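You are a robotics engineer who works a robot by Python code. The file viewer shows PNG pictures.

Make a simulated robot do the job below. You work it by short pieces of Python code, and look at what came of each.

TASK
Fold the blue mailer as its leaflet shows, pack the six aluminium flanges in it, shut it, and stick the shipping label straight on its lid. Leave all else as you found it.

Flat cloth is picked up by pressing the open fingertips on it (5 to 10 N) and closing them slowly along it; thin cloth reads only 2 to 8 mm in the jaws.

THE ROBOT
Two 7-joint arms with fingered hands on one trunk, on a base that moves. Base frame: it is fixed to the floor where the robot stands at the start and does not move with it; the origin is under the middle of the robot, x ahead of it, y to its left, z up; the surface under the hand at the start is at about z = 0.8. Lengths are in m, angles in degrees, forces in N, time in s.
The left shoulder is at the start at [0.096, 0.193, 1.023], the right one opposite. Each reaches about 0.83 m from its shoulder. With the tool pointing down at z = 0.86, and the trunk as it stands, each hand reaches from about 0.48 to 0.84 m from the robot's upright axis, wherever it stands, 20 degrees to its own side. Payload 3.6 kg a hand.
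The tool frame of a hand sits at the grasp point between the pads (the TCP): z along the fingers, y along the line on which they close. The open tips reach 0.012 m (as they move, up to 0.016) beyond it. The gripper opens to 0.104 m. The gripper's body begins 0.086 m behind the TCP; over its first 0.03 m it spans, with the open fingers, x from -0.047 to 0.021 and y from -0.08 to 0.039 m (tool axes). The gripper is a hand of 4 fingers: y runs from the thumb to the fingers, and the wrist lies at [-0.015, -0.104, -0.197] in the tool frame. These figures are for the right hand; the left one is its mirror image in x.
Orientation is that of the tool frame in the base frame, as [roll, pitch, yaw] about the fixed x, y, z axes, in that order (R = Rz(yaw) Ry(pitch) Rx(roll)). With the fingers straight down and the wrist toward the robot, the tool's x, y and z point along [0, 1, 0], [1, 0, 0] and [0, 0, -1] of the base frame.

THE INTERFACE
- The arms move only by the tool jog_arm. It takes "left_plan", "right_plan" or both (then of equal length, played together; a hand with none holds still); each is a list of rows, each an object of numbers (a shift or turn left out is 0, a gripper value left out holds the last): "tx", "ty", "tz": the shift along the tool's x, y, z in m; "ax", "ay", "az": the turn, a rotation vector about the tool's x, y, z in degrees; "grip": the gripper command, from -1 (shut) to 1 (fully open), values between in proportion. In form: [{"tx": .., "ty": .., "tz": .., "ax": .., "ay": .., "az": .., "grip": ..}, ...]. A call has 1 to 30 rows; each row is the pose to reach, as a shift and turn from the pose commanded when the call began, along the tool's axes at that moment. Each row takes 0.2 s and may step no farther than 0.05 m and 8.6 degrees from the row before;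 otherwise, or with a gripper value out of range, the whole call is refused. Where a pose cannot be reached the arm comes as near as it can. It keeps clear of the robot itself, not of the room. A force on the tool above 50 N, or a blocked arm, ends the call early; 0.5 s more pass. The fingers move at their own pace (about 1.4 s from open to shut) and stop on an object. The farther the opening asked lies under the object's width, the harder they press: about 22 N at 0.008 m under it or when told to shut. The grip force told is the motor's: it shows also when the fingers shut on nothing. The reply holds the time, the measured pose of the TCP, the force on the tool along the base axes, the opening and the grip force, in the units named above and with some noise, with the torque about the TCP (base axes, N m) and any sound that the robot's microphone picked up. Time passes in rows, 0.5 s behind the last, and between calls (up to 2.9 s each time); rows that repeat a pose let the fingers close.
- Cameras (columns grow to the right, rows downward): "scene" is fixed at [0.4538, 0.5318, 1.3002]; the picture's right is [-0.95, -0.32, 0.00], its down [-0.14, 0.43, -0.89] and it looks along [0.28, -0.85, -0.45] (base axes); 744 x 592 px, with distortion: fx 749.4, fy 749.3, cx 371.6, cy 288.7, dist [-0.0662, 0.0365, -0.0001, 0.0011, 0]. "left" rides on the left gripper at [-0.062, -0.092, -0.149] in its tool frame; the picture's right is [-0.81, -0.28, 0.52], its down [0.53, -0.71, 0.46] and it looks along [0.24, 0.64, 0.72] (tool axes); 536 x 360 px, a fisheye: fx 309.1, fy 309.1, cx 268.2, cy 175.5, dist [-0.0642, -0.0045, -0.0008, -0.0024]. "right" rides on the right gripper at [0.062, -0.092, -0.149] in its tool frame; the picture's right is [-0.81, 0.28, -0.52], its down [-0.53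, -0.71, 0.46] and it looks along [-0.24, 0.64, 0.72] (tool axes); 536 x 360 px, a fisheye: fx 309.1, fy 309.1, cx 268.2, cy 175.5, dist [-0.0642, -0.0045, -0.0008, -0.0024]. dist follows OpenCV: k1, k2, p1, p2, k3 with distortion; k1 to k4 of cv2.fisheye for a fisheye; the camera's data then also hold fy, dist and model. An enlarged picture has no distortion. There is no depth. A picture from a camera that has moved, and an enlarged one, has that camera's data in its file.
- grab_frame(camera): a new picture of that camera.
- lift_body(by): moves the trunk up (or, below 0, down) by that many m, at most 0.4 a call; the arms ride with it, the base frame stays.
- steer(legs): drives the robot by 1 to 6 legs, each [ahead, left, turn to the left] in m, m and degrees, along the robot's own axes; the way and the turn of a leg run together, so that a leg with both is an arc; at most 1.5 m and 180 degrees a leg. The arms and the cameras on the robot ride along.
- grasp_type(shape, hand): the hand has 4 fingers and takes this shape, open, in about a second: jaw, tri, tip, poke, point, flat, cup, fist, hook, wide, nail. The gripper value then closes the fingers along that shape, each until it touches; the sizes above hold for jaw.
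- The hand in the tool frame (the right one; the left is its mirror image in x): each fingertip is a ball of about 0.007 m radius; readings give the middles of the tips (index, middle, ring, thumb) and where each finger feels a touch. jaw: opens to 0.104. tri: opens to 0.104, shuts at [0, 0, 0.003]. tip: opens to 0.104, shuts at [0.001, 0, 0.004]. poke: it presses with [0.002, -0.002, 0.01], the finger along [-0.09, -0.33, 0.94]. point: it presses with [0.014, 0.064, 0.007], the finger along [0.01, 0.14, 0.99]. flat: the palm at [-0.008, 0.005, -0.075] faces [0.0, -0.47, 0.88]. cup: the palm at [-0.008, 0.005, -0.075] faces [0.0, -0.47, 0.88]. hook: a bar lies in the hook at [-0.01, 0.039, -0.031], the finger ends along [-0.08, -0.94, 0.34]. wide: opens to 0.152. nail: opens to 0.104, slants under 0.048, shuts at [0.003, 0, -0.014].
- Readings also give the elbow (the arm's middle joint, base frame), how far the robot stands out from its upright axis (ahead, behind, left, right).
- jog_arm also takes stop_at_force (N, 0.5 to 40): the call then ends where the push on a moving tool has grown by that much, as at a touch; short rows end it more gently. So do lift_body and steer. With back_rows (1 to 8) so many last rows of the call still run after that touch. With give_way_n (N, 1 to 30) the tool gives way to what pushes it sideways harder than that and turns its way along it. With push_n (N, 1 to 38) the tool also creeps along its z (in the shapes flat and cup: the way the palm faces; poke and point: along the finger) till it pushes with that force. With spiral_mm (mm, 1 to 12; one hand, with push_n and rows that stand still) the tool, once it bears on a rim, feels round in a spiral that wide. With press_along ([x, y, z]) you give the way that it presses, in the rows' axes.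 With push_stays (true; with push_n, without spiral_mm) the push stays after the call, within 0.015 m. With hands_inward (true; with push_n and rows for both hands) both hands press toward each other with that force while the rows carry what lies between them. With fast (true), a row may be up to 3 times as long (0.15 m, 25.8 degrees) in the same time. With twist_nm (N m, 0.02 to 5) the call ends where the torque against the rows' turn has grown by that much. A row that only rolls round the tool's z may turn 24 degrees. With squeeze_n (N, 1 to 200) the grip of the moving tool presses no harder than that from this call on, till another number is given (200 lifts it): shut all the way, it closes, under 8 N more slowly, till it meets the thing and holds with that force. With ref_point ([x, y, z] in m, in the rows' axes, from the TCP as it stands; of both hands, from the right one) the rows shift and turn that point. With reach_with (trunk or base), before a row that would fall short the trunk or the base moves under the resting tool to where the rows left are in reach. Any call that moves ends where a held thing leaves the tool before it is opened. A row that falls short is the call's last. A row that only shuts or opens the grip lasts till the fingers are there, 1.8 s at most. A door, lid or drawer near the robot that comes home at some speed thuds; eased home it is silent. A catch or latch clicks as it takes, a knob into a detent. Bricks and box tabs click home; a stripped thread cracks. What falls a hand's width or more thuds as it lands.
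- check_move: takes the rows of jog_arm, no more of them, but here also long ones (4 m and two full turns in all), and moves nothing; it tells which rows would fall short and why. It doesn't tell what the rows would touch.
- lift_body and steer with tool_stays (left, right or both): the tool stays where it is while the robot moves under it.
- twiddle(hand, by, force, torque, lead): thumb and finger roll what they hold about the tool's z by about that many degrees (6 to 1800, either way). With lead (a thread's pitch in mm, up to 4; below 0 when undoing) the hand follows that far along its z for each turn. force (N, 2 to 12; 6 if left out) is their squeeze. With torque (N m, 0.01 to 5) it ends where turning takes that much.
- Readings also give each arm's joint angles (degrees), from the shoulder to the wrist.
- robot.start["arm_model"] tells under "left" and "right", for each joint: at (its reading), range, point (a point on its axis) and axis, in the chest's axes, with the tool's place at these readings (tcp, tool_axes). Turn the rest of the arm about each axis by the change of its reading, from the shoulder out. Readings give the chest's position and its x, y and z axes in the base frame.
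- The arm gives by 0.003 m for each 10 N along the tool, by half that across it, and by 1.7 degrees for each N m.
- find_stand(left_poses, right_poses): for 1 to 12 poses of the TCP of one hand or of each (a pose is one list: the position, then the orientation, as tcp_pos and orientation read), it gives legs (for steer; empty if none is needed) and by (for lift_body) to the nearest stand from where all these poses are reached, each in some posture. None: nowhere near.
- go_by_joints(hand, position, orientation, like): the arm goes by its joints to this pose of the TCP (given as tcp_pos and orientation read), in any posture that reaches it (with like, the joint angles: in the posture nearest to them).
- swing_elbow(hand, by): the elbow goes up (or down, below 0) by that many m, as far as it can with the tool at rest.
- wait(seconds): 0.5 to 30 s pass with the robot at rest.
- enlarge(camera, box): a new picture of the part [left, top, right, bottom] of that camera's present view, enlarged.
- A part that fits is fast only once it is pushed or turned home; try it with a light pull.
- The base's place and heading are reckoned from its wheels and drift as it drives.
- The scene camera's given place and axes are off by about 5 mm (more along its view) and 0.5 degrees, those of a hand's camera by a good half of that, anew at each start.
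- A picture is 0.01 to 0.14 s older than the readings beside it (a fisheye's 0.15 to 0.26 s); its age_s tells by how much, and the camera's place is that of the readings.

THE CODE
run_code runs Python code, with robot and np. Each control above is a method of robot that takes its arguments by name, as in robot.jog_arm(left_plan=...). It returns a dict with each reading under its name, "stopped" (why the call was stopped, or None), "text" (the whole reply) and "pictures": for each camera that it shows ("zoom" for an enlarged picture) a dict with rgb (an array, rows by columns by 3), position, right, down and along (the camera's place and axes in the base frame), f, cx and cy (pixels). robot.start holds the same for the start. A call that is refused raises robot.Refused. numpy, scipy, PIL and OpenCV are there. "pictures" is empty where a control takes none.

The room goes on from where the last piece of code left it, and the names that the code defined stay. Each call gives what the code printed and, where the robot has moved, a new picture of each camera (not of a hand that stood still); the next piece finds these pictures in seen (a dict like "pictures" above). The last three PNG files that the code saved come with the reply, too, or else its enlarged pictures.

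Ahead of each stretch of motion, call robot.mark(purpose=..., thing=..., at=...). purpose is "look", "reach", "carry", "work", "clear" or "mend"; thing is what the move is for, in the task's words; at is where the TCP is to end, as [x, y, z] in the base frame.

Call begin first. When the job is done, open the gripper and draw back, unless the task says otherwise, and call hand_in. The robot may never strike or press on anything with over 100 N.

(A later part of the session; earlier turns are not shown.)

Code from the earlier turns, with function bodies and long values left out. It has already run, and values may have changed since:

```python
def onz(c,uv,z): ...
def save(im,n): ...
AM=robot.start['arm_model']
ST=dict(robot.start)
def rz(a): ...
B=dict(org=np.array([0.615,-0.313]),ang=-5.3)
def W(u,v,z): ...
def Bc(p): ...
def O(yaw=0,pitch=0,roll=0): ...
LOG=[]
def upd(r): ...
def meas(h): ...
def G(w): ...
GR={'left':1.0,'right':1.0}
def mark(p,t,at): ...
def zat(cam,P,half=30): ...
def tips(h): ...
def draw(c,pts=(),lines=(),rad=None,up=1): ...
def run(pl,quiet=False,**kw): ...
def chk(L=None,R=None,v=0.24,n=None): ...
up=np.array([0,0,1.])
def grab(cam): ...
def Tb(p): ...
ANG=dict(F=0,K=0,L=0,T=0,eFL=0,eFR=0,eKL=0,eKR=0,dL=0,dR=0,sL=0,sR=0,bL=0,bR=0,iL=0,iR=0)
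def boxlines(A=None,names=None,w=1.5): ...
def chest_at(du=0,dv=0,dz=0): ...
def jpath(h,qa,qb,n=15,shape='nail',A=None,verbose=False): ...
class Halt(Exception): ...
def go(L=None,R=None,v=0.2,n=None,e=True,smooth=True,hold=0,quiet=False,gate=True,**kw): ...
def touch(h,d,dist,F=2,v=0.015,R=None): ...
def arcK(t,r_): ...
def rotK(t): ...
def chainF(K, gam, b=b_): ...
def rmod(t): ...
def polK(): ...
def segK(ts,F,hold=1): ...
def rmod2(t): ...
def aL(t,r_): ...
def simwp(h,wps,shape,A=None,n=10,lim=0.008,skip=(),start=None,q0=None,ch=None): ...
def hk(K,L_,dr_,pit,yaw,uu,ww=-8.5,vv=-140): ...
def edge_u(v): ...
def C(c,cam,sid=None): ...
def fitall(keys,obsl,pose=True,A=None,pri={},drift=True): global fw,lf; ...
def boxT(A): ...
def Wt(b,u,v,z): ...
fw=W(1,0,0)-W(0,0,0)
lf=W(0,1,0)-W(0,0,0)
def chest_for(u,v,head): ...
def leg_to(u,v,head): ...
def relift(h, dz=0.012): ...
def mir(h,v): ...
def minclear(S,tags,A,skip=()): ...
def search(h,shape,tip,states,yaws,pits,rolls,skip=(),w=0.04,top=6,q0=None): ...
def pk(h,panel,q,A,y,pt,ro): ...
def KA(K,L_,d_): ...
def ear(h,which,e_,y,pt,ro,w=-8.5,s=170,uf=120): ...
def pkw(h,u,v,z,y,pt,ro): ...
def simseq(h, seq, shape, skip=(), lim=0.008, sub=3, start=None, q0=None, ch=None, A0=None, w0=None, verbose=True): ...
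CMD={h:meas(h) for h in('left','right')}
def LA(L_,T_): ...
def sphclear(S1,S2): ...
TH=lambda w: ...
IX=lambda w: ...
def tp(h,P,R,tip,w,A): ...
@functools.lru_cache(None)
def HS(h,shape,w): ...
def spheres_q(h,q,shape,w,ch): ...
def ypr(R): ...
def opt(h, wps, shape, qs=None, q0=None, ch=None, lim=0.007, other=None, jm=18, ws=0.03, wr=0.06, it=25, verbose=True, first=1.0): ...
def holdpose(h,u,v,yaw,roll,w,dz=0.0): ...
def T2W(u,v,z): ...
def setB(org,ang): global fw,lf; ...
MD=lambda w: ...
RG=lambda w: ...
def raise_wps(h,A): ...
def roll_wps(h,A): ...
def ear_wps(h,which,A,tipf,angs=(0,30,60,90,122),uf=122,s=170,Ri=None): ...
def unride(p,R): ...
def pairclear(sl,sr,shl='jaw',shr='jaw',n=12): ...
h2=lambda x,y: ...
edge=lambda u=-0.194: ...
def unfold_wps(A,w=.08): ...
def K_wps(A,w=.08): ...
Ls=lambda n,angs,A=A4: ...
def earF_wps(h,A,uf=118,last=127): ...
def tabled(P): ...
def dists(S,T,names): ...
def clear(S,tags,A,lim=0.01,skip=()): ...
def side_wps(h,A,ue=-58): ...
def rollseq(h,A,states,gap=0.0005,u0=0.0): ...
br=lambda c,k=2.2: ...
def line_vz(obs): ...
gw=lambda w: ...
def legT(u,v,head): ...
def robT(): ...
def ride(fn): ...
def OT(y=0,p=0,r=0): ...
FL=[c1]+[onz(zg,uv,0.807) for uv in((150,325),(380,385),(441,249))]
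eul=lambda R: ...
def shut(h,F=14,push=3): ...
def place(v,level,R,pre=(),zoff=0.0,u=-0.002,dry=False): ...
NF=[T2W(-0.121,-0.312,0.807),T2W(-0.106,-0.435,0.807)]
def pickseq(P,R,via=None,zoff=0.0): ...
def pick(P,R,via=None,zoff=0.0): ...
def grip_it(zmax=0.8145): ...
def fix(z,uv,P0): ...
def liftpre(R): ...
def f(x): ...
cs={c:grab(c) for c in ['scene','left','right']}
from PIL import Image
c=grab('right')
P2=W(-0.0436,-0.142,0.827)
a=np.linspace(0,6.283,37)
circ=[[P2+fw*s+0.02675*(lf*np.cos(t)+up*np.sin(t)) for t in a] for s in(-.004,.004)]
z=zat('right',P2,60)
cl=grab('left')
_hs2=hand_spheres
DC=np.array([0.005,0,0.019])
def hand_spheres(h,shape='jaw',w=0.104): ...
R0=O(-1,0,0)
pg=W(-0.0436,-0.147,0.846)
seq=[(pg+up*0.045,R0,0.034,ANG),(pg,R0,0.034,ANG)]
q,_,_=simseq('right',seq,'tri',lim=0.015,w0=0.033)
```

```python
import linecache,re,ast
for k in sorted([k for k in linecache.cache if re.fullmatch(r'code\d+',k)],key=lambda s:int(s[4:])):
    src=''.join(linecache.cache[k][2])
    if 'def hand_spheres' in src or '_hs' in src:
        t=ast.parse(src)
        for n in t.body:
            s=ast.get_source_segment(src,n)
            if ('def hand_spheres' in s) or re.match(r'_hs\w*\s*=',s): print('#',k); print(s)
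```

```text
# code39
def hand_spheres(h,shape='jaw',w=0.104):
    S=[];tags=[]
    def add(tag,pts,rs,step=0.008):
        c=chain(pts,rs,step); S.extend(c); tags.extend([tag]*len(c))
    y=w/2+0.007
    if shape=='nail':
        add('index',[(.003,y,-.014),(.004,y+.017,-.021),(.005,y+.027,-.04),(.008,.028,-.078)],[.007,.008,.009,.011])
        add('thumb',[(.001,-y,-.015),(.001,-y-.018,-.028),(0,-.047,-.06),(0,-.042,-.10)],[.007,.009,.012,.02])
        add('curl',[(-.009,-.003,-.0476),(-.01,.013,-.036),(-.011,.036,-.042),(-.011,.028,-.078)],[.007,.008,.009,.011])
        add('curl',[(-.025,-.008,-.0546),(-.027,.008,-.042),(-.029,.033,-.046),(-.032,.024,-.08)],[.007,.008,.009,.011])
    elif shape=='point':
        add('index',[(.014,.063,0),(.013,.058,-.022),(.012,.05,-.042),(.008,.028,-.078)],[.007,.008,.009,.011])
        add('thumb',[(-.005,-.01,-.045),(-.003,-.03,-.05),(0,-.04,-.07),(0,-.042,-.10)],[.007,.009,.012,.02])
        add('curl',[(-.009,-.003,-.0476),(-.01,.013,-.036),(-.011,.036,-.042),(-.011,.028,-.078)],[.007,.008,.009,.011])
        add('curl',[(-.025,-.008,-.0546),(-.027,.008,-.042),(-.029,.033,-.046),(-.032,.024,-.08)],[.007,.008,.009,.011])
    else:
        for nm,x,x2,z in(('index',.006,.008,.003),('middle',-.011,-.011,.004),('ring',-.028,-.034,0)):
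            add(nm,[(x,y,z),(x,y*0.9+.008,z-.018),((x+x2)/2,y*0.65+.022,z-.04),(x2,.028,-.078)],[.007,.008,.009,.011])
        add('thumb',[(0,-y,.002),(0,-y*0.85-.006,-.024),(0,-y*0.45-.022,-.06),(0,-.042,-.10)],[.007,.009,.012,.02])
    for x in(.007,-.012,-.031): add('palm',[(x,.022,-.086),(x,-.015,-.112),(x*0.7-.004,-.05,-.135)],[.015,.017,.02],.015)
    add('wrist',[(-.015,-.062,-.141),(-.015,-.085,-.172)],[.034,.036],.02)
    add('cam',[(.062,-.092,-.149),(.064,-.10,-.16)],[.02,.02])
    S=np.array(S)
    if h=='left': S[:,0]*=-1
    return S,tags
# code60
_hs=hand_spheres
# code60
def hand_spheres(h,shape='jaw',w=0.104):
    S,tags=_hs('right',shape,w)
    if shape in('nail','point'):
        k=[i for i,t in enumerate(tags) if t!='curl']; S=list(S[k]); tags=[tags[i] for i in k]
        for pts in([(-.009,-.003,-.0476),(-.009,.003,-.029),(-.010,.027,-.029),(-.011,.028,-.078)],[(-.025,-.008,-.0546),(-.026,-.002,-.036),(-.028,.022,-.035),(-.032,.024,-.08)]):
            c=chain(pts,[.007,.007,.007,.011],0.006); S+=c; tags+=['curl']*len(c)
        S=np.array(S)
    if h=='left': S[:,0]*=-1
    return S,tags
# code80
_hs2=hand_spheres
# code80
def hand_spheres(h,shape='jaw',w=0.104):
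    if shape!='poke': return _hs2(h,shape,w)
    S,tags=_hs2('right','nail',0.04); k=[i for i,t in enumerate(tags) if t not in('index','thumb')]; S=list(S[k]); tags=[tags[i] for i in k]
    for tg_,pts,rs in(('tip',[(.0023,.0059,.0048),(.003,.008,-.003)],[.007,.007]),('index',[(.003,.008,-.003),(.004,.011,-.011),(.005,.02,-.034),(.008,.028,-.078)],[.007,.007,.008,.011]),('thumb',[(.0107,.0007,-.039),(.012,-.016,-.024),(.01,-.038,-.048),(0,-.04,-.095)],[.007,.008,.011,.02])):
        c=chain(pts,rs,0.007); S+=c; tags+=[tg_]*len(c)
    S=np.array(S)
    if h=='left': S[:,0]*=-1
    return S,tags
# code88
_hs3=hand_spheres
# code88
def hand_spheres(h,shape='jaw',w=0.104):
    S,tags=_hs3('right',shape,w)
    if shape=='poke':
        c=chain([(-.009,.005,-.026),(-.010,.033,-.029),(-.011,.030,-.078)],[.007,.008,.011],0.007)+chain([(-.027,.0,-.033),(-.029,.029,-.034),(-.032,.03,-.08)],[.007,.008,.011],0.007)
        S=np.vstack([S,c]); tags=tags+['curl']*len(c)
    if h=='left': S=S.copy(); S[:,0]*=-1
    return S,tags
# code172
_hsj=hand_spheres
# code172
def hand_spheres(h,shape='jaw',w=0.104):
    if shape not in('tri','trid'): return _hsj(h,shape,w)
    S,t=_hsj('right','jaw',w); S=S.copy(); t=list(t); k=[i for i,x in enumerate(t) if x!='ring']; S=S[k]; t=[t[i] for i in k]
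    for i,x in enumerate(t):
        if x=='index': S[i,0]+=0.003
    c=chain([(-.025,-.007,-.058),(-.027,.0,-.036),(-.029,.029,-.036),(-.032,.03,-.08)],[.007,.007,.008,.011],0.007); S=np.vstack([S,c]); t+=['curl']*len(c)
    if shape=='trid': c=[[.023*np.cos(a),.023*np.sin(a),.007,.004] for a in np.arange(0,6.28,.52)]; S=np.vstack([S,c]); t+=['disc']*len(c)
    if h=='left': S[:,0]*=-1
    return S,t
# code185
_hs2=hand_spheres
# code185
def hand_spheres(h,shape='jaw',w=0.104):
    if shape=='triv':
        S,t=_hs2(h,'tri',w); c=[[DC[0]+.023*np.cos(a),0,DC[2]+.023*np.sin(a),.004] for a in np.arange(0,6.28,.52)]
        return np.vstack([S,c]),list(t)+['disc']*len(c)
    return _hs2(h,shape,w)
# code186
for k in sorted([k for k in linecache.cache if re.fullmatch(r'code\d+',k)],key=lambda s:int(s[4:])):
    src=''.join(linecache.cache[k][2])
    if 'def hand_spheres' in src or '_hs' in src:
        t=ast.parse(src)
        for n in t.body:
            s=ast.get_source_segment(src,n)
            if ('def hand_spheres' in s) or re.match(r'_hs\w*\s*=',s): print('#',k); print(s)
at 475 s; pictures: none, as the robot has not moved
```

```python
_hs_tri=_hs2   # the code172 version
src=''.join(linecache.cache['code60'][2]); t=ast.parse(src)
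for n in t.body:
    s=ast.get_source_segment(src,n)
    if s.startswith('def hand_spheres'): exec(s.replace('def hand_spheres','def _hs2'),globals())
def hand_spheres(h,shape='jaw',w=0.104):
    if shape=='triv':
        S,t=_hs_tri(h,'tri',w); c=[[DC[0]+.023*np.cos(a),0,DC[2]+.023*np.sin(a),.004] for a in np.arange(0,6.28,.52)]
        return np.vstack([S,c]),list(t)+['disc']*len(c)
    if shape=='naild':
        S,t=_hs_tri(h,'nail',w); c=[[0.003+.023*np.cos(a),.023*np.sin(a),-.009,.004] for a in np.arange(0,6.28,.52)]
        return np.vstack([S,c]),list(t)+['disc']*len(c)
    return _hs_tri(h,shape,w)
HS.cache_clear()
R0=O(-1,0,0); pg=W(-0.0436,-0.147,0.846)
seq=[(pg+up*0.045,R0,0.034,ANG),(pg,R0,0.034,ANG)]
q,_,_=simseq('right',seq,'tri',lim=0.015,w0=0.033)
for yaw,pt in[(45,20),(55,20),(70,20),(55,15)]:
    R1=O(yaw,pt,0); d=rz(B['ang']+yaw)@[1,0,0]
    cen=W(0,-0.005,0.803); edge_=cen+d*0.027
    pp=edge_-R1@(DC+[0,-0.004,0.02675])
    s2=[(pg+up*0.05-lf*0.004,R0,0.008,ANG),(W(-0.035,-0.135,0.94),O(yaw*0.15,0,0),0.008,ANG),(W(-0.02,-0.07,0.94),O(yaw*0.55,pt*0.4,0),0.008,ANG),(pp+up*0.045,R1,0.008,ANG),(pp+up*0.004,R1,0.008,ANG)]
    print(yaw,pt,Bc(pp).round(4))
    q2,_,_=simseq('right',s2,'triv',lim=0.015,start=(pg,R0),q0=q,w0=0.008,skip=('floor','table'))
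    simseq('right',[(pp,R1,0.104,ANG)],'tri',lim=0.02,start=(pp+up*0.001,R1),q0=q2,w0=0.008)
print(AM['right']['range'])
```

```text
right ikerr 0.0021 [47, 55, -27, 139, 33, -86, 49] {'index/sR': (10, 2.0), 'index/bR': (10, 2.0), 'index/eFR': (14, 2.0)}
45 20 [0.0142 0.0021 0.8474]
right ikerr 0.0020 [53, 42, -36, 126, 49, -54, 2] {'disc/eFR': (1, 0.3), 'index/sR': (13, 0.3), 'disc/sR': (-2, 0.3), 'index/bR': (13, 0.3), 'disc/bR': (-1, 1.0), 'disc/iR': (5, 0.3)}
right ikerr 0.0000 [53, 42, -36, 125, 49, -53, 2] {'middle/K': (10, 1.0), 'thumb/floor': (16, 1.0), 'middle/L': (12, 1.0), 'thumb/table': (19, 1.0)}
55 20 [0.0128 0.0045 0.8474]
right ikerr 0.0020 [55, 41, -34, 121, 64, -55, -15] {'disc/eFR': (1, 0.3), 'index/sR': (13, 0.3), 'disc/sR': (-2, 0.3), 'index/bR': (13, 0.3), 'disc/bR': (-1, 1.0), 'disc/iR': (5, 0.3)}
right ikerr 0.0000 [54, 41, -34, 120, 64, -55, -15] {'thumb/floor': (16, 1.0), 'middle/K': (17, 1.0), 'middle/L': (19, 1.0), 'thumb/table': (19, 1.0)}
70 20 [0.0099 0.0075 0.8474]
right ikerr 0.0020 [58, 37, -31, 112, 81, -64, -36] {'disc/eFR': (1, 0.3), 'index/sR': (13, 0.3), 'disc/sR': (-2, 0.3), 'index/bR': (13, 0.3), 'disc/bR': (-1, 1.0), 'disc/iR': (5, 0.3)}
right ikerr 0.0000 [57, 37, -31, 112, 80, -64, -37] {'thumb/floor': (16, 1.0), 'thumb/table': (19, 1.0)}
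55 15 [0.015  0.0077 0.8482]
right ikerr 0.0020 [59, 39, -36, 120, 61, -62, -11] {'disc/eFR': (1, 0.3), 'index/sR': (13, 0.3), 'disc/sR': (-2, 0.3), 'index/bR': (13, 0.3), 'disc/bR': (-1, 1.0), 'disc/iR': (5, 0.3)}
right ikerr 0.0000 [59, 39, -36, 120, 61, -62, -11] {'middle/K': (14, 1.0), 'middle/L': (16, 1.0)}
[[-66.0, 170.0], [-23.0, 147.0], [-147.0, 147.0], [2.0, 144.0], [-164.0, 164.0], [-115.0, 115.0], [-172.0, 172.0]]
at 475 s; pictures: none, as the robot has not moved
```

```python
R0=O(-1,0,10); P2=W(-0.0436,-0.142,0.827)
pg=P2-R0@np.array([0.002,0,0.0185]); print(Bc(pg))
seq=[(pg+up*0.04-lf*0.002,R0,0.034,ANG),(pg,R0,0.034,ANG)]
q,wst,em=simseq('right',seq,'tri',lim=0.02,w0=0.033)
chk(R=[x[:2] for x in seq])
mark('mend','aluminium flange',pg)
go(R=[x[:2] for x in seq],v=0.12)
z=zat('right',P2,70); save(draw(z,list(tips('right')),circ),'a.png')
```

```text
[-0.0437 -0.1472  0.8449]
right ikerr 0.0000 [37, 57, -16, 137, 42, -75, 47] {'index/sR': (11, 2.0), 'index/bR': (13, 1.3), 'index/eFR': (15, 2.0), 'index/iR': (18, 2.0), 'thumb/sR': (19, 2.0)}
['every row is in reach']
R uvz [ -43.4 -148.   844.3] ypr [-0.9 -0.2 10.1] F [-0.7 -0.5  0.3] w 0.0338 gf 0.0 q [38, 58, -16, 137, 43, -75, 47] elb [-0.37 -0.37  0.96]
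  t | 476.7 | right joints allow a turn about the tool's z of: [110.0, -230.0]
at 477 s; pictures: scene, right, a.png
```

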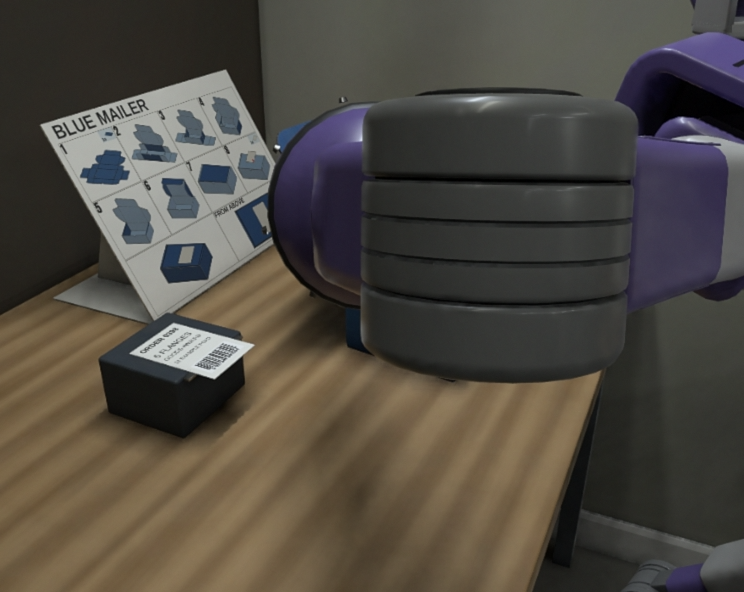

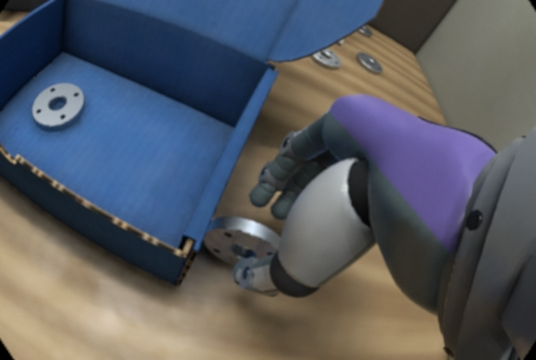

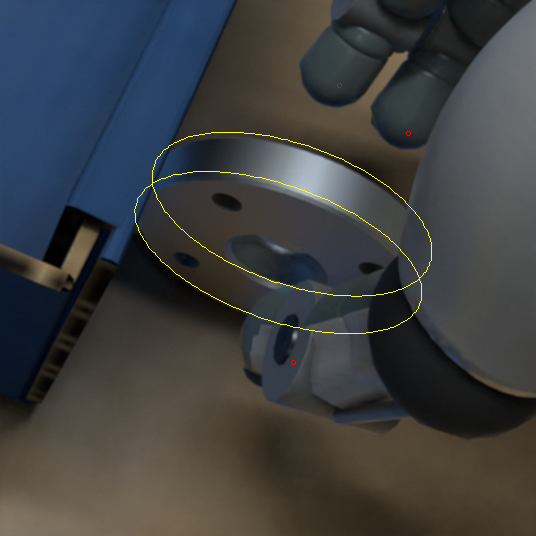

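```python
run({'right_plan':[{'grip':G(0.0015)}]},squeeze_n=14)
print(ST['right_touch'],ST['right_fingertips'])
z=zat('right',P2,70); save(draw(z,list(tips('right')),circ),'a.png')
```

```text
R uvz [ -43.4 -148.1  844.4] ypr [-0.9 -0.2 10. ] F [-0.3  0.   0. ] w 0.0019 gf 13.7 q [38, 58, -16, 137, 43, -75, 47] elb [-0.37 -0.37  0.96]
  t | 478.2 | left_mean force: [-0.12, 0.32, 0.22] | right_mean force: [-0.06, 0.02, 0.07] | right_touch: [[0.0081, 0.0031, 0.0042], [-0.0085, 0.0032, 0.0047], -, [-0.0011, -0.0071, 0.0034]] | right joints allow a turn about the tool's z of: [110.0, -230.0]
[[0.0081, 0.0031, 0.0042], [-0.0085, 0.0032, 0.0047], None, [-0.0011, -0.0071, 0.0034]] [[0.0091, 0.0076, 0.0054], [-0.009, 0.0077, 0.0042], [-0.0251, -0.0081, -0.057], [0.0002, -0.0124, 0.0028]]
at 478 s; pictures: scene, right, a.png
```

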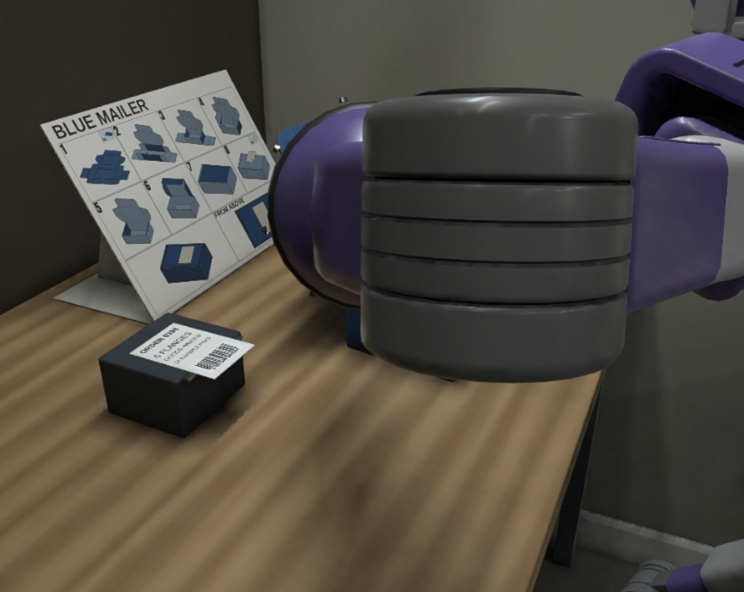

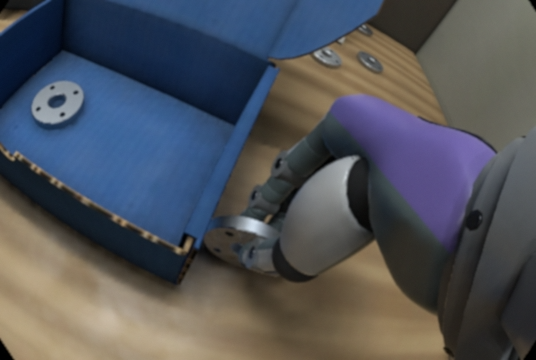

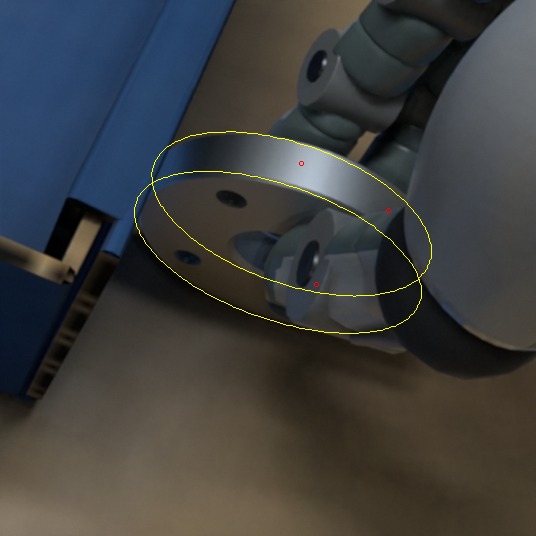

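```python
DC=np.array([0.002,-0.002,0.0185]); HS.cache_clear()
yaw,pt=58,20; R1=O(yaw,pt,0); d=rz(B['ang']+yaw)@[1,0,0]
cen=W(0,-0.008,0.803); edge_=cen+d*0.027
pp=edge_-R1@(DC+[0,-0.004,0.02675]); print(Bc(pp))
s2=[(pg+up*0.012-lf*0.006,R0,0.008,ANG),(pg+up*0.07-lf*0.008,R0,0.008,ANG),(W(-0.036,-0.135,0.94),O(8,0,8),0.008,ANG),(W(-0.02,-0.07,0.938),O(yaw*0.55,pt*0.4,4),0.008,ANG),(pp+up*0.045,R1,0.008,ANG),(pp+up*0.005,R1,0.008,ANG)]
q2,wst,em=simseq('right',s2,'triv',lim=0.015,w0=0.008,skip=('floor','table'))
mark('carry','aluminium flange',pp)
go(R=[x[:2] for x in s2],v=0.2)
print(ST['right_touch'])
touch('right',-up,0.012,F=1.5,v=0.015)
cl=grab('left'); z=zat('right',cen,90); save(z['rgb'],'a.png')
```

```text
[0.0108 0.0055 0.8476]
right ikerr 0.0000 [55, 41, -33, 120, 68, -56, -19] {'disc/eFR': (1, 0.3), 'index/sR': (14, 0.3), 'disc/sR': (-2, 0.3), 'disc/iR': (5, 0.3), 'disc/bR': (5, 1.7)}
R uvz [ 11.5   4.6 851.7] ypr [57.7 19.8 -0. ] F [ 0.   0.  -0.1] w 0.0012 gf 14.1 q [56, 41, -34, 119, 68, -56, -19] elb [-0.29 -0.31  0.92]
  t | 481.3 | right_touch: [[0.0079, 0.0019, 0.0034], [-0.0085, 0.0028, 0.0042], -, [0.0004, -0.0059, 0.0037]] | right joints allow a turn about the tool's z of: [120.0, -190.0]
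[[0.0079, 0.0019, 0.0034], [-0.0085, 0.0028, 0.0042], None, [0.0004, -0.0059, 0.0037]]
R uvz [ 10.8   4.5 846.1] ypr [57.7 19.8 -0. ] F [ 0.2 -0.   0.4] w 0.0009 gf 13.9 q [55, 41, -34, 119, 68, -55, -19] elb [-0.29 -0.31  0.92]
  t | 482.5 | right_touch: [[0.0106, 0.0021, 0.0042], [-0.0081, 0.0026, 0.0041], -, [0.0012, -0.0059, 0.0027]] | right joints allow a turn about the tool's z of: [120.0, -190.0] | stopped in row 4 (right hand): the force on the tool changed by as much as was asked; the commanded pose now lies on the row's line, as far along as the tool got
at 483 s; pictures: scene, right, a.png
```

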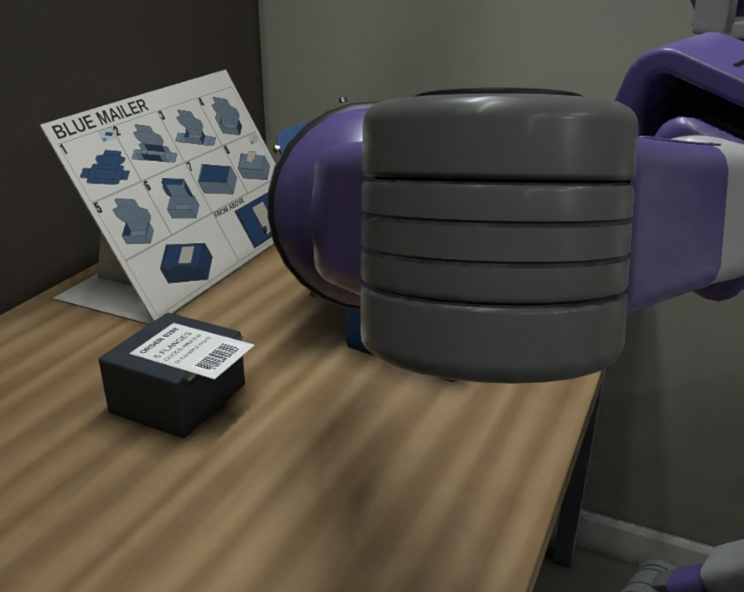

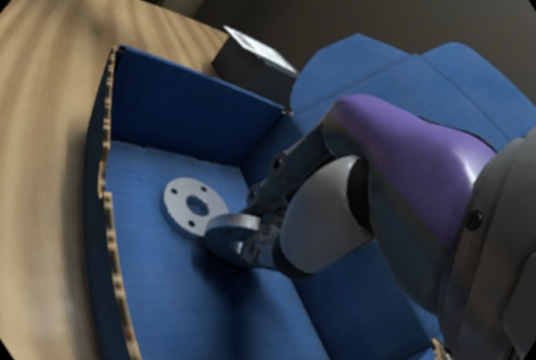

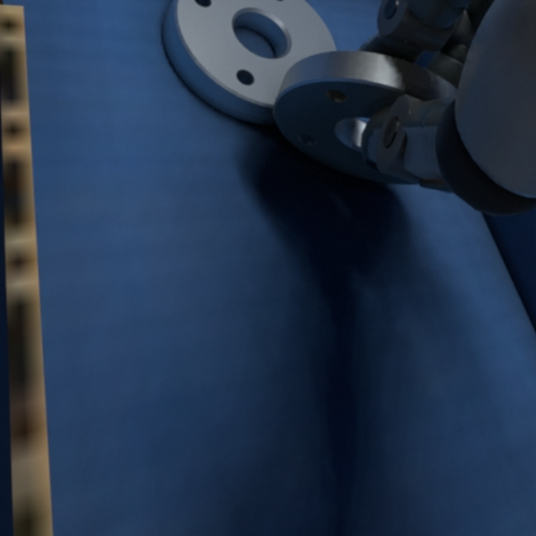

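```python
p0,R0=CMD['right']
go(R=[(p0-d*0.004-up*0.005,R0,1.0)],n=7,e=False)
z=zat('right',cen,110); save(z['rgb'],'a.png'); z2=zat('left',cen,60); save(z2['rgb'],'b.png')
```

```text
R uvz [  9.1   1.9 842.7] ypr [57.7 19.8 -0. ] F [-1.   0.5 -0.1] w 0.1031 gf 0.0 q [54, 42, -34, 119, 68, -55, -20] elb [-0.3  -0.31  0.92]
  t | 487.1 | right joints allow a turn about the tool's z of: [120.0, -190.0]
at 487 s; pictures: scene, right, a.png, b.png
```

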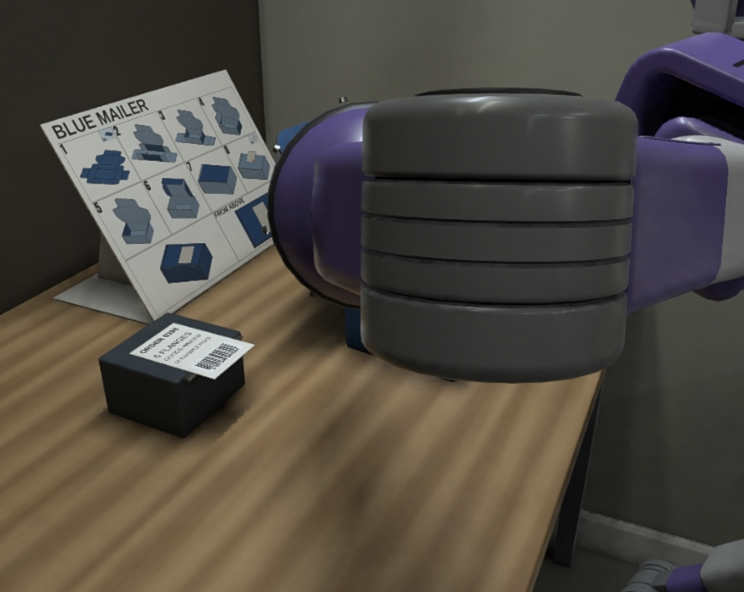

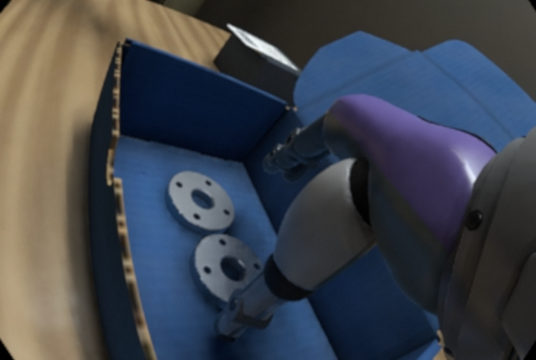

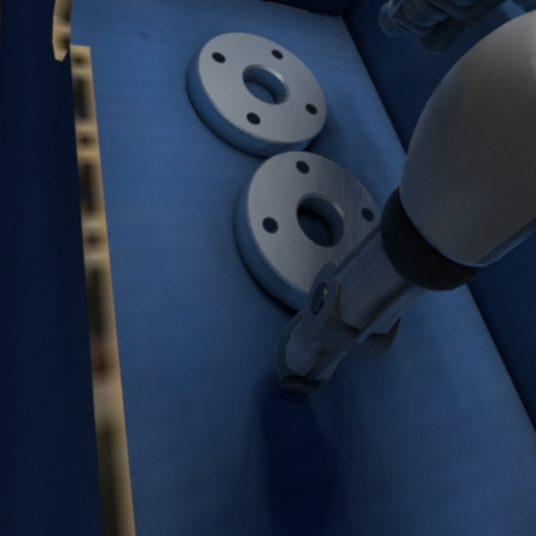

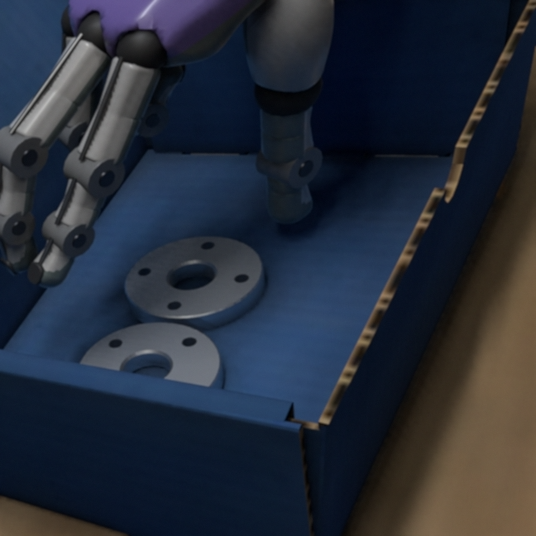

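```python
print(Bc(onz(z,(265,84),0.8105)),Bc(onz(z,(322,221),0.8105)),Bc(onz(z2,(194,276),0.8105)))
seenw=set()
for r in LOG:
    for h in('left','right'):
        if r.get(h+'_shape')=='nail':
            k=(h,round(r[h+'_grip_width']*1000))
            if k not in seenw:
                seenw.add(k); print(r['t'],k,r[h+'_fingertips'][0],r[h+'_fingertips'][3],r.get(h+'_touch'))
print([k for k in LOG[-1]])
```

```text
[-0.0015  0.0542  0.8105] [ 0.0043 -0.0034  0.8105] [ 0.009  -0.0056  0.8105]
6.8 ('right', 98) [-0.0003, 0.0571, 0.0016] [-0.0002, -0.0589, 0.0027] None
9.2 ('right', 40) [0.0009, 0.0258, -0.0141] [0.0007, -0.0268, -0.0149] None
11.9 ('right', 41) [0.0014, 0.027, -0.0144] [0.0014, -0.0285, -0.0152] None
31.0 ('right', 42) [0.0014, 0.027, -0.0144] [0.0009, -0.0295, -0.0151] [[0.005, 0.0244, -0.0058], None, None, [-0.0024, -0.024, -0.0073]]
41.2 ('right', 39) [0.0014, 0.027, -0.0144] [0.0018, -0.0277, -0.0149] None
80.2 ('right', 43) [0.0013, 0.029, -0.0139] [0.002, -0.029, -0.0155] None
112.2 ('right', 44) [0.0016, 0.0305, -0.0139] [0.0018, -0.0297, -0.0148] [[-0.0006, 0.0262, -0.0085], None, None, None]
154.5 ('right', 46) [0.0013, 0.0302, -0.0128] [0.0018, -0.0297, -0.0148] [[0.0009, 0.0268, -0.008], None, None, None]
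156.7 ('right', 45) [0.001, 0.0309, -0.0144] [0.0005, -0.0291, -0.0153] [[0.0005, 0.0267, -0.0072], None, None, None]
['stopped', 'text', 't', 'left_tcp_pos', 'left_orientation', 'left_contact_force', 'left_ft_torque', 'left_grip_width', 'left_finger_force', 'left_shape', 'left_fingertips', 'left_joint angles', 'left_elbow', 'right_tcp_pos', 'right_orientation', 'right_contact_force', 'right_ft_torque', 'right_grip_width', 'right_finger_force', 'right_shape', 'right_fingertips', 'right_joint angles', 'right_elbow', "right joints allow a turn about the tool's z of", 'trunk travel left (down, up)', 'robot x, y, heading', 'stands out', 'chest position', 'chest axes', 'stops so far']
at 487 s; pictures: none, as the robot has not moved
```

```python
STK={1:W(0.0,0.054,0.8105),2:W(0.006,-0.004,0.8105)}
P3=NF[1].copy(); print(Tb(P3),Bc(P3))
def nailpose(P,R,z): # TCP so that the point between the nail tips is over P at height z
    return np.r_[P[:2],z]-R@np.array([0.001,0,-0.0075])
p0,R0=CMD['right']
for yw in(-15,-25,-35):
    R=OT(yw,0,0); y=ypr(R)[0]
    seq=[(p0+up*0.04-d*0.006,R0,0.09,ANG),(W(-0.012,-0.03,0.91),O(45,12,0),0.075,ANG),(W(-0.04,-0.16,0.905),O(20,4,0),0.066,ANG),(nailpose(P3,R,0.865)+lf*0.03,R,0.062,ANG),(nailpose(P3,R,0.815),R,0.062,ANG),(nailpose(P3,R,0.801),R,0.062,ANG)]
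    print(yw); q,wst,em=simseq('right',seq,'nail',lim=0.025,w0=0.1,skip=('floor','table'))
```

```text
[-0.106 -0.435  0.807] [-0.0686 -0.4099  0.807 ]
-15
right ikerr 0.0000 [8, 55, 26, 107, 60, -61, -1] {'palm/wall': (18, 5.0), 'curl/wall': (21, 5.0), 'drum/wall': (22, 5.0)}
-25
right ikerr 0.0000 [8, 54, 25, 110, 50, -62, 14] {'palm/wall': (17, 5.0), 'curl/wall': (19, 5.0)}
-35
right ikerr 0.0000 [8, 54, 23, 113, 41, -66, 29] {'palm/wall': (16, 5.0), 'curl/wall': (18, 5.0)}
at 487 s; pictures: none, as the robot has not moved
```

```python
R3=OT(-20,0,0)
mark('reach','aluminium flange',nailpose(P3,R3,0.801))
upd(robot.grasp_type(shape='nail',hand='right')); GR['right']=1.0
seq=[(p0+up*0.04-d*0.006,R0,0.09,ANG),(W(-0.012,-0.03,0.91),O(45,12,0),0.075,ANG),(W(-0.04,-0.16,0.905),O(20,4,0),0.066,ANG),(nailpose(P3,R3,0.865)+lf*0.03,R3,0.063,ANG),(nailpose(P3,R3,0.816),R3,0.063,ANG)]
go(R=[(x[0],x[1],G(x[2])) for x in seq],v=0.24,squeeze_n=200)
def look_disc(P,half=60,n='a.png',cam='right'):
    z1=zat(cam,P,half); a=np.linspace(0,6.283,37); save(draw(z1,[P]+list(tips('right')[[0,3]]),[[P+r*np.array([np.cos(t),np.sin(t),0]) for t in a] for r in(0.0267,0.0095)]),n); return z1
z1=look_disc(P3); print(ST['right_fingertips'])
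```

```text
R uvz [ -65.6 -411.2  806.8] ypr [-10.   -0.2   0.3] F [ 0.3 -0.2 -0.1] w 0.0635 gf 0.0 q [6, 59, 26, 109, 58, -60, 9] elb [-0.46 -0.38  0.98]
  t | 491.5 | right joints allow a turn about the tool's z of: [80.0, -180.0]
[[-0.0004, 0.0386, -0.0021], [-0.0079, -0.0041, -0.0468], [-0.0244, -0.0069, -0.0552], [-0.0003, -0.0406, -0.0036]]
at 492 s; pictures: scene, right, a.png
```

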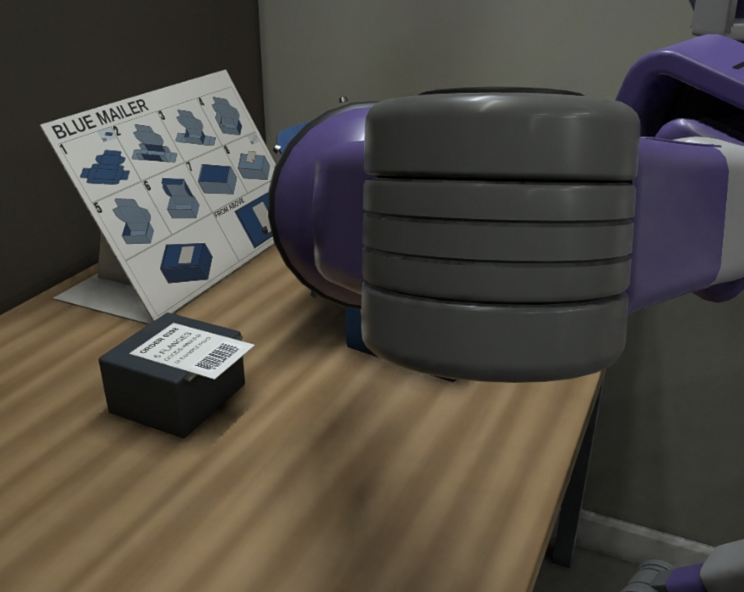

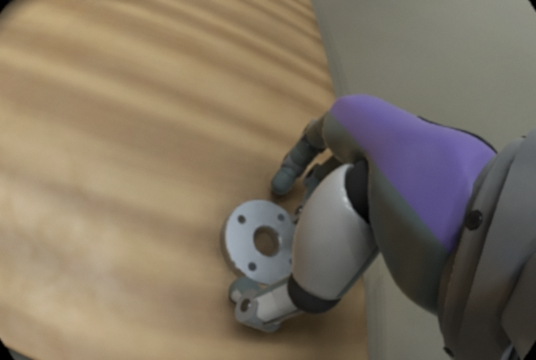

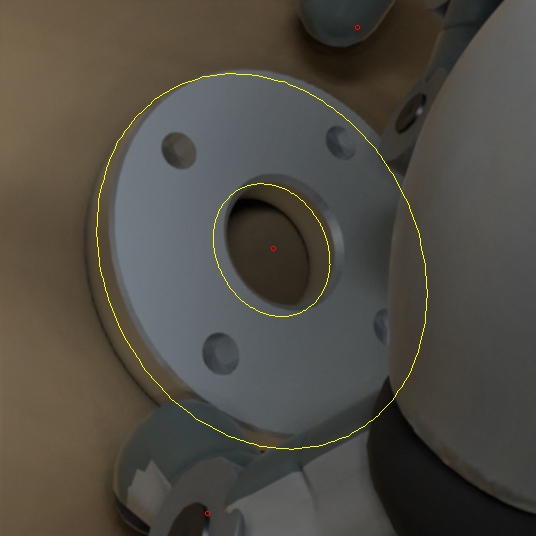

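```python
P3=onz(z1,(283,240),0.8075); p0,R0=meas('right'); print('disc in tool',((P3-p0)@R0*1000).round(1))
R3=OT(-20,1,0)
pt_=np.r_[P3[:2],0.8010]-R3@np.array([0.0,-0.001,0]); pt_[2]=0.8012
go(R=[(pt_,R3,G(0.057))],n=3,e=False)
print(ST['right_fingertips'],ST['right_touch'],tips('right')[[0,3]].round(4))
z1=look_disc(P3)
```

```text
disc in tool [-0.  -1.4 -0.7]
R uvz [ -63.9 -408.6  804. ] ypr [-10.    0.9   0.4] F [-3.1  0.8  7.8] w 0.0607 gf 11.4 q [6, 58, 26, 109, 57, -59, 9] elb [-0.46 -0.37  0.98]
  t | 492.6 | right_touch: [[0.0001, 0.024, -0.0048], -, -, [-0.0025, -0.03, 0.0004]] | right joints allow a turn about the tool's z of: [150.0, -180.0]
[[0.001, 0.0281, -0.0034], [-0.0085, -0.0041, -0.0522], [-0.025, -0.0071, -0.0605], [0.0, -0.0335, -0.0062]] [[0.0001, 0.024, -0.0048], None, None, [-0.0025, -0.03, 0.0004]] [[ 0.5024 -0.7483  0.8078]
 [ 0.4462 -0.7231  0.8097]]
at 493 s; pictures: scene, right, a.png
```

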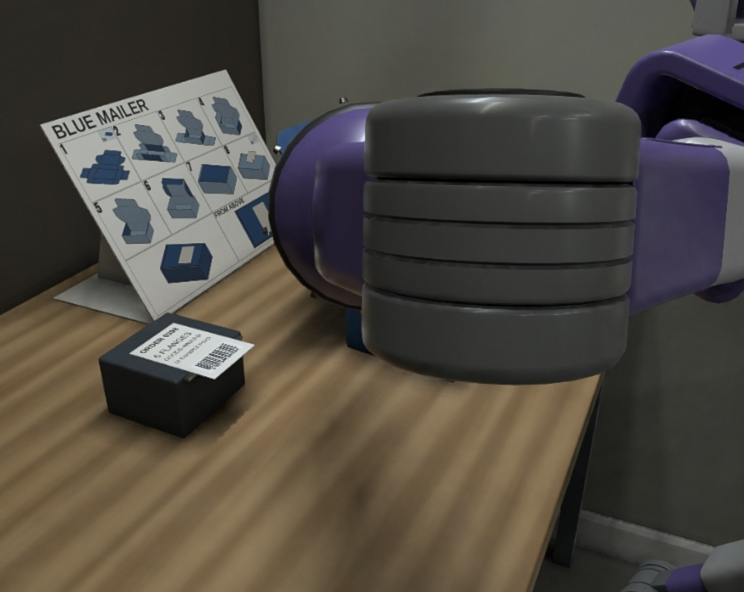

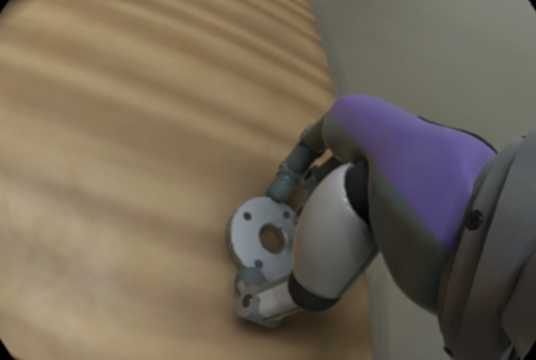

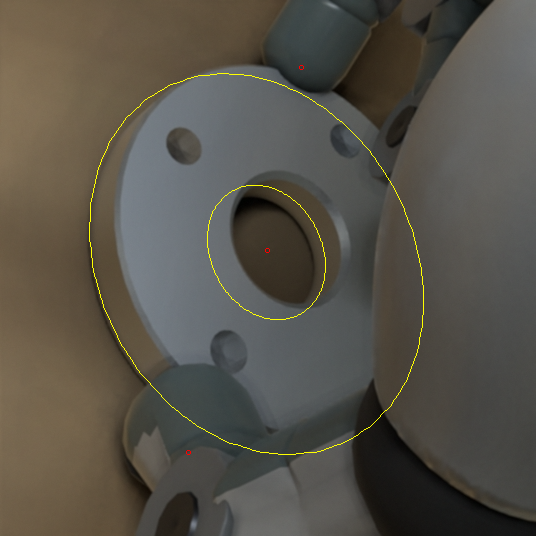

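```python
z2=zat('left',P3,28); im=Image.fromarray(z2['rgb']).resize((1072,1072),Image.LANCZOS); im.save('b.png')
z3=zat('right',P3,60); im=Image.fromarray(br(z3,1.6)).resize((1072,1072),Image.LANCZOS); im.save('a.png')
```

```text
at 493 s; pictures: b.png, a.png
```

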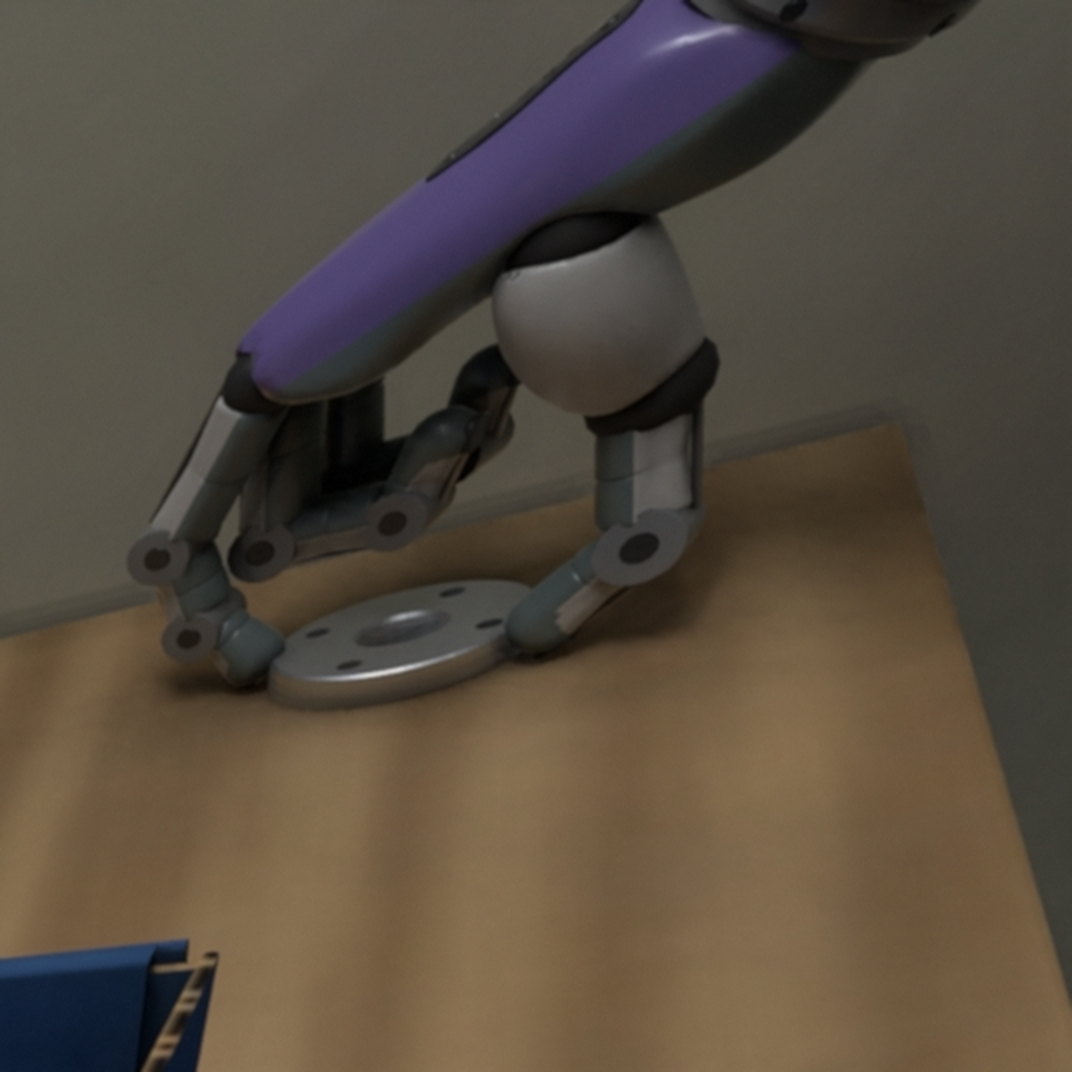

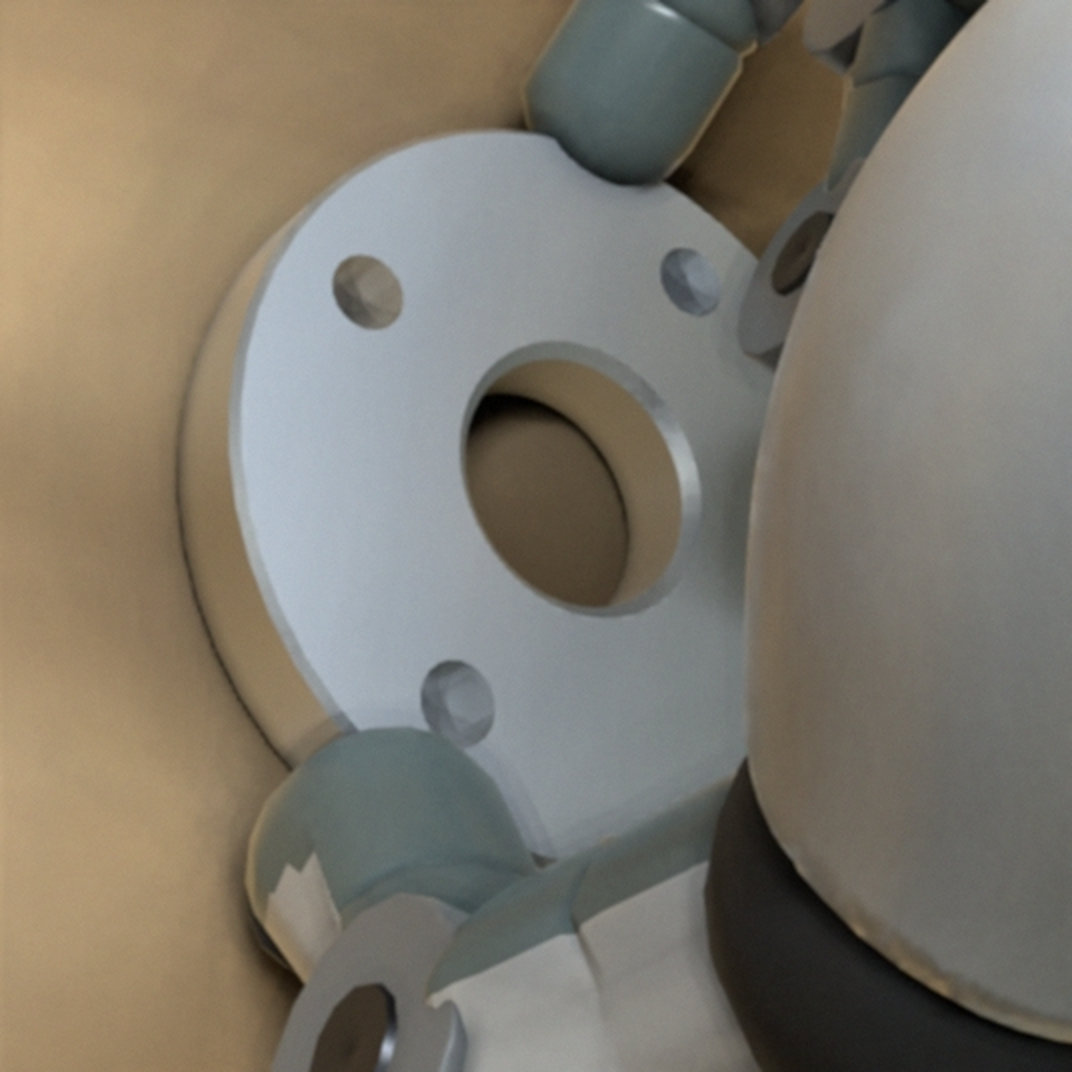

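```python
run({'right_plan':[{'grip':G(0.03)}]},squeeze_n=8)
print(ST['right_fingertips'],ST['right_touch'])
mark('carry','aluminium flange',W(0,-0.06,0.806))
p0,R0=CMD['right']; go(R=[(p0+up*0.016,R0)],n=2,e=False)
print(ST['right_fingertips'],ST['right_touch'])
z2=zat('left',P3+up*0.01,28); im=Image.fromarray(z2['rgb']).resize((1072,1072),Image.LANCZOS); im.save('b.png')
z3=zat('right',P3+up*0.012,60); save(br(z3,1.6),'a.png')
```

```text
R uvz [ -64.8 -409.4  802.2] ypr [-10.    1.    0.4] F [-2.   0.6  5.2] w 0.0576 gf 7.9 q [6, 58, 26, 109, 57, -59, 9] elb [-0.46 -0.37  0.98]
  t | 493.3 | left_mean force: [-0.11, -0.22, -0.12] | right_mean force: [-1.88, 1.63, 6.53] | right_touch: [[-0.0019, 0.0239, -0.0056], -, -, [-0.0029, -0.0295, -0.0026]] | right joints allow a turn about the tool's z of: [150.0, -180.0]
[[0.0002, 0.0286, -0.0055], [-0.009, -0.0028, -0.0573], [-0.0254, -0.0054, -0.065], [0.0007, -0.033, -0.0078]] [[-0.0019, 0.0239, -0.0056], None, None, [-0.0029, -0.0295, -0.0026]]
R uvz [ -62.9 -411.5  816.2] ypr [-10.1   1.2   0.3] F [-0.1  0.2 -1. ] w 0.0549 gf 7.7 q [5, 59, 28, 110, 58, -60, 10] elb [-0.46 -0.37  0.99]
  t | 494.2 | right_touch: [[-0.0012, 0.0251, -0.0082], -, -, [-0.0006, -0.0265, -0.0094]] | right joints allow a turn about the tool's z of: [80.0, -180.0]
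[[0.0012, 0.0295, -0.0081], [-0.0087, -0.003, -0.0587], [-0.0252, -0.0043, -0.0654], [0.0005, -0.0314, -0.0088]] [[-0.0012, 0.0251, -0.0082], None, None, [-0.0006, -0.0265, -0.0094]]
at 494 s; pictures: scene, right, b.png, a.png
```

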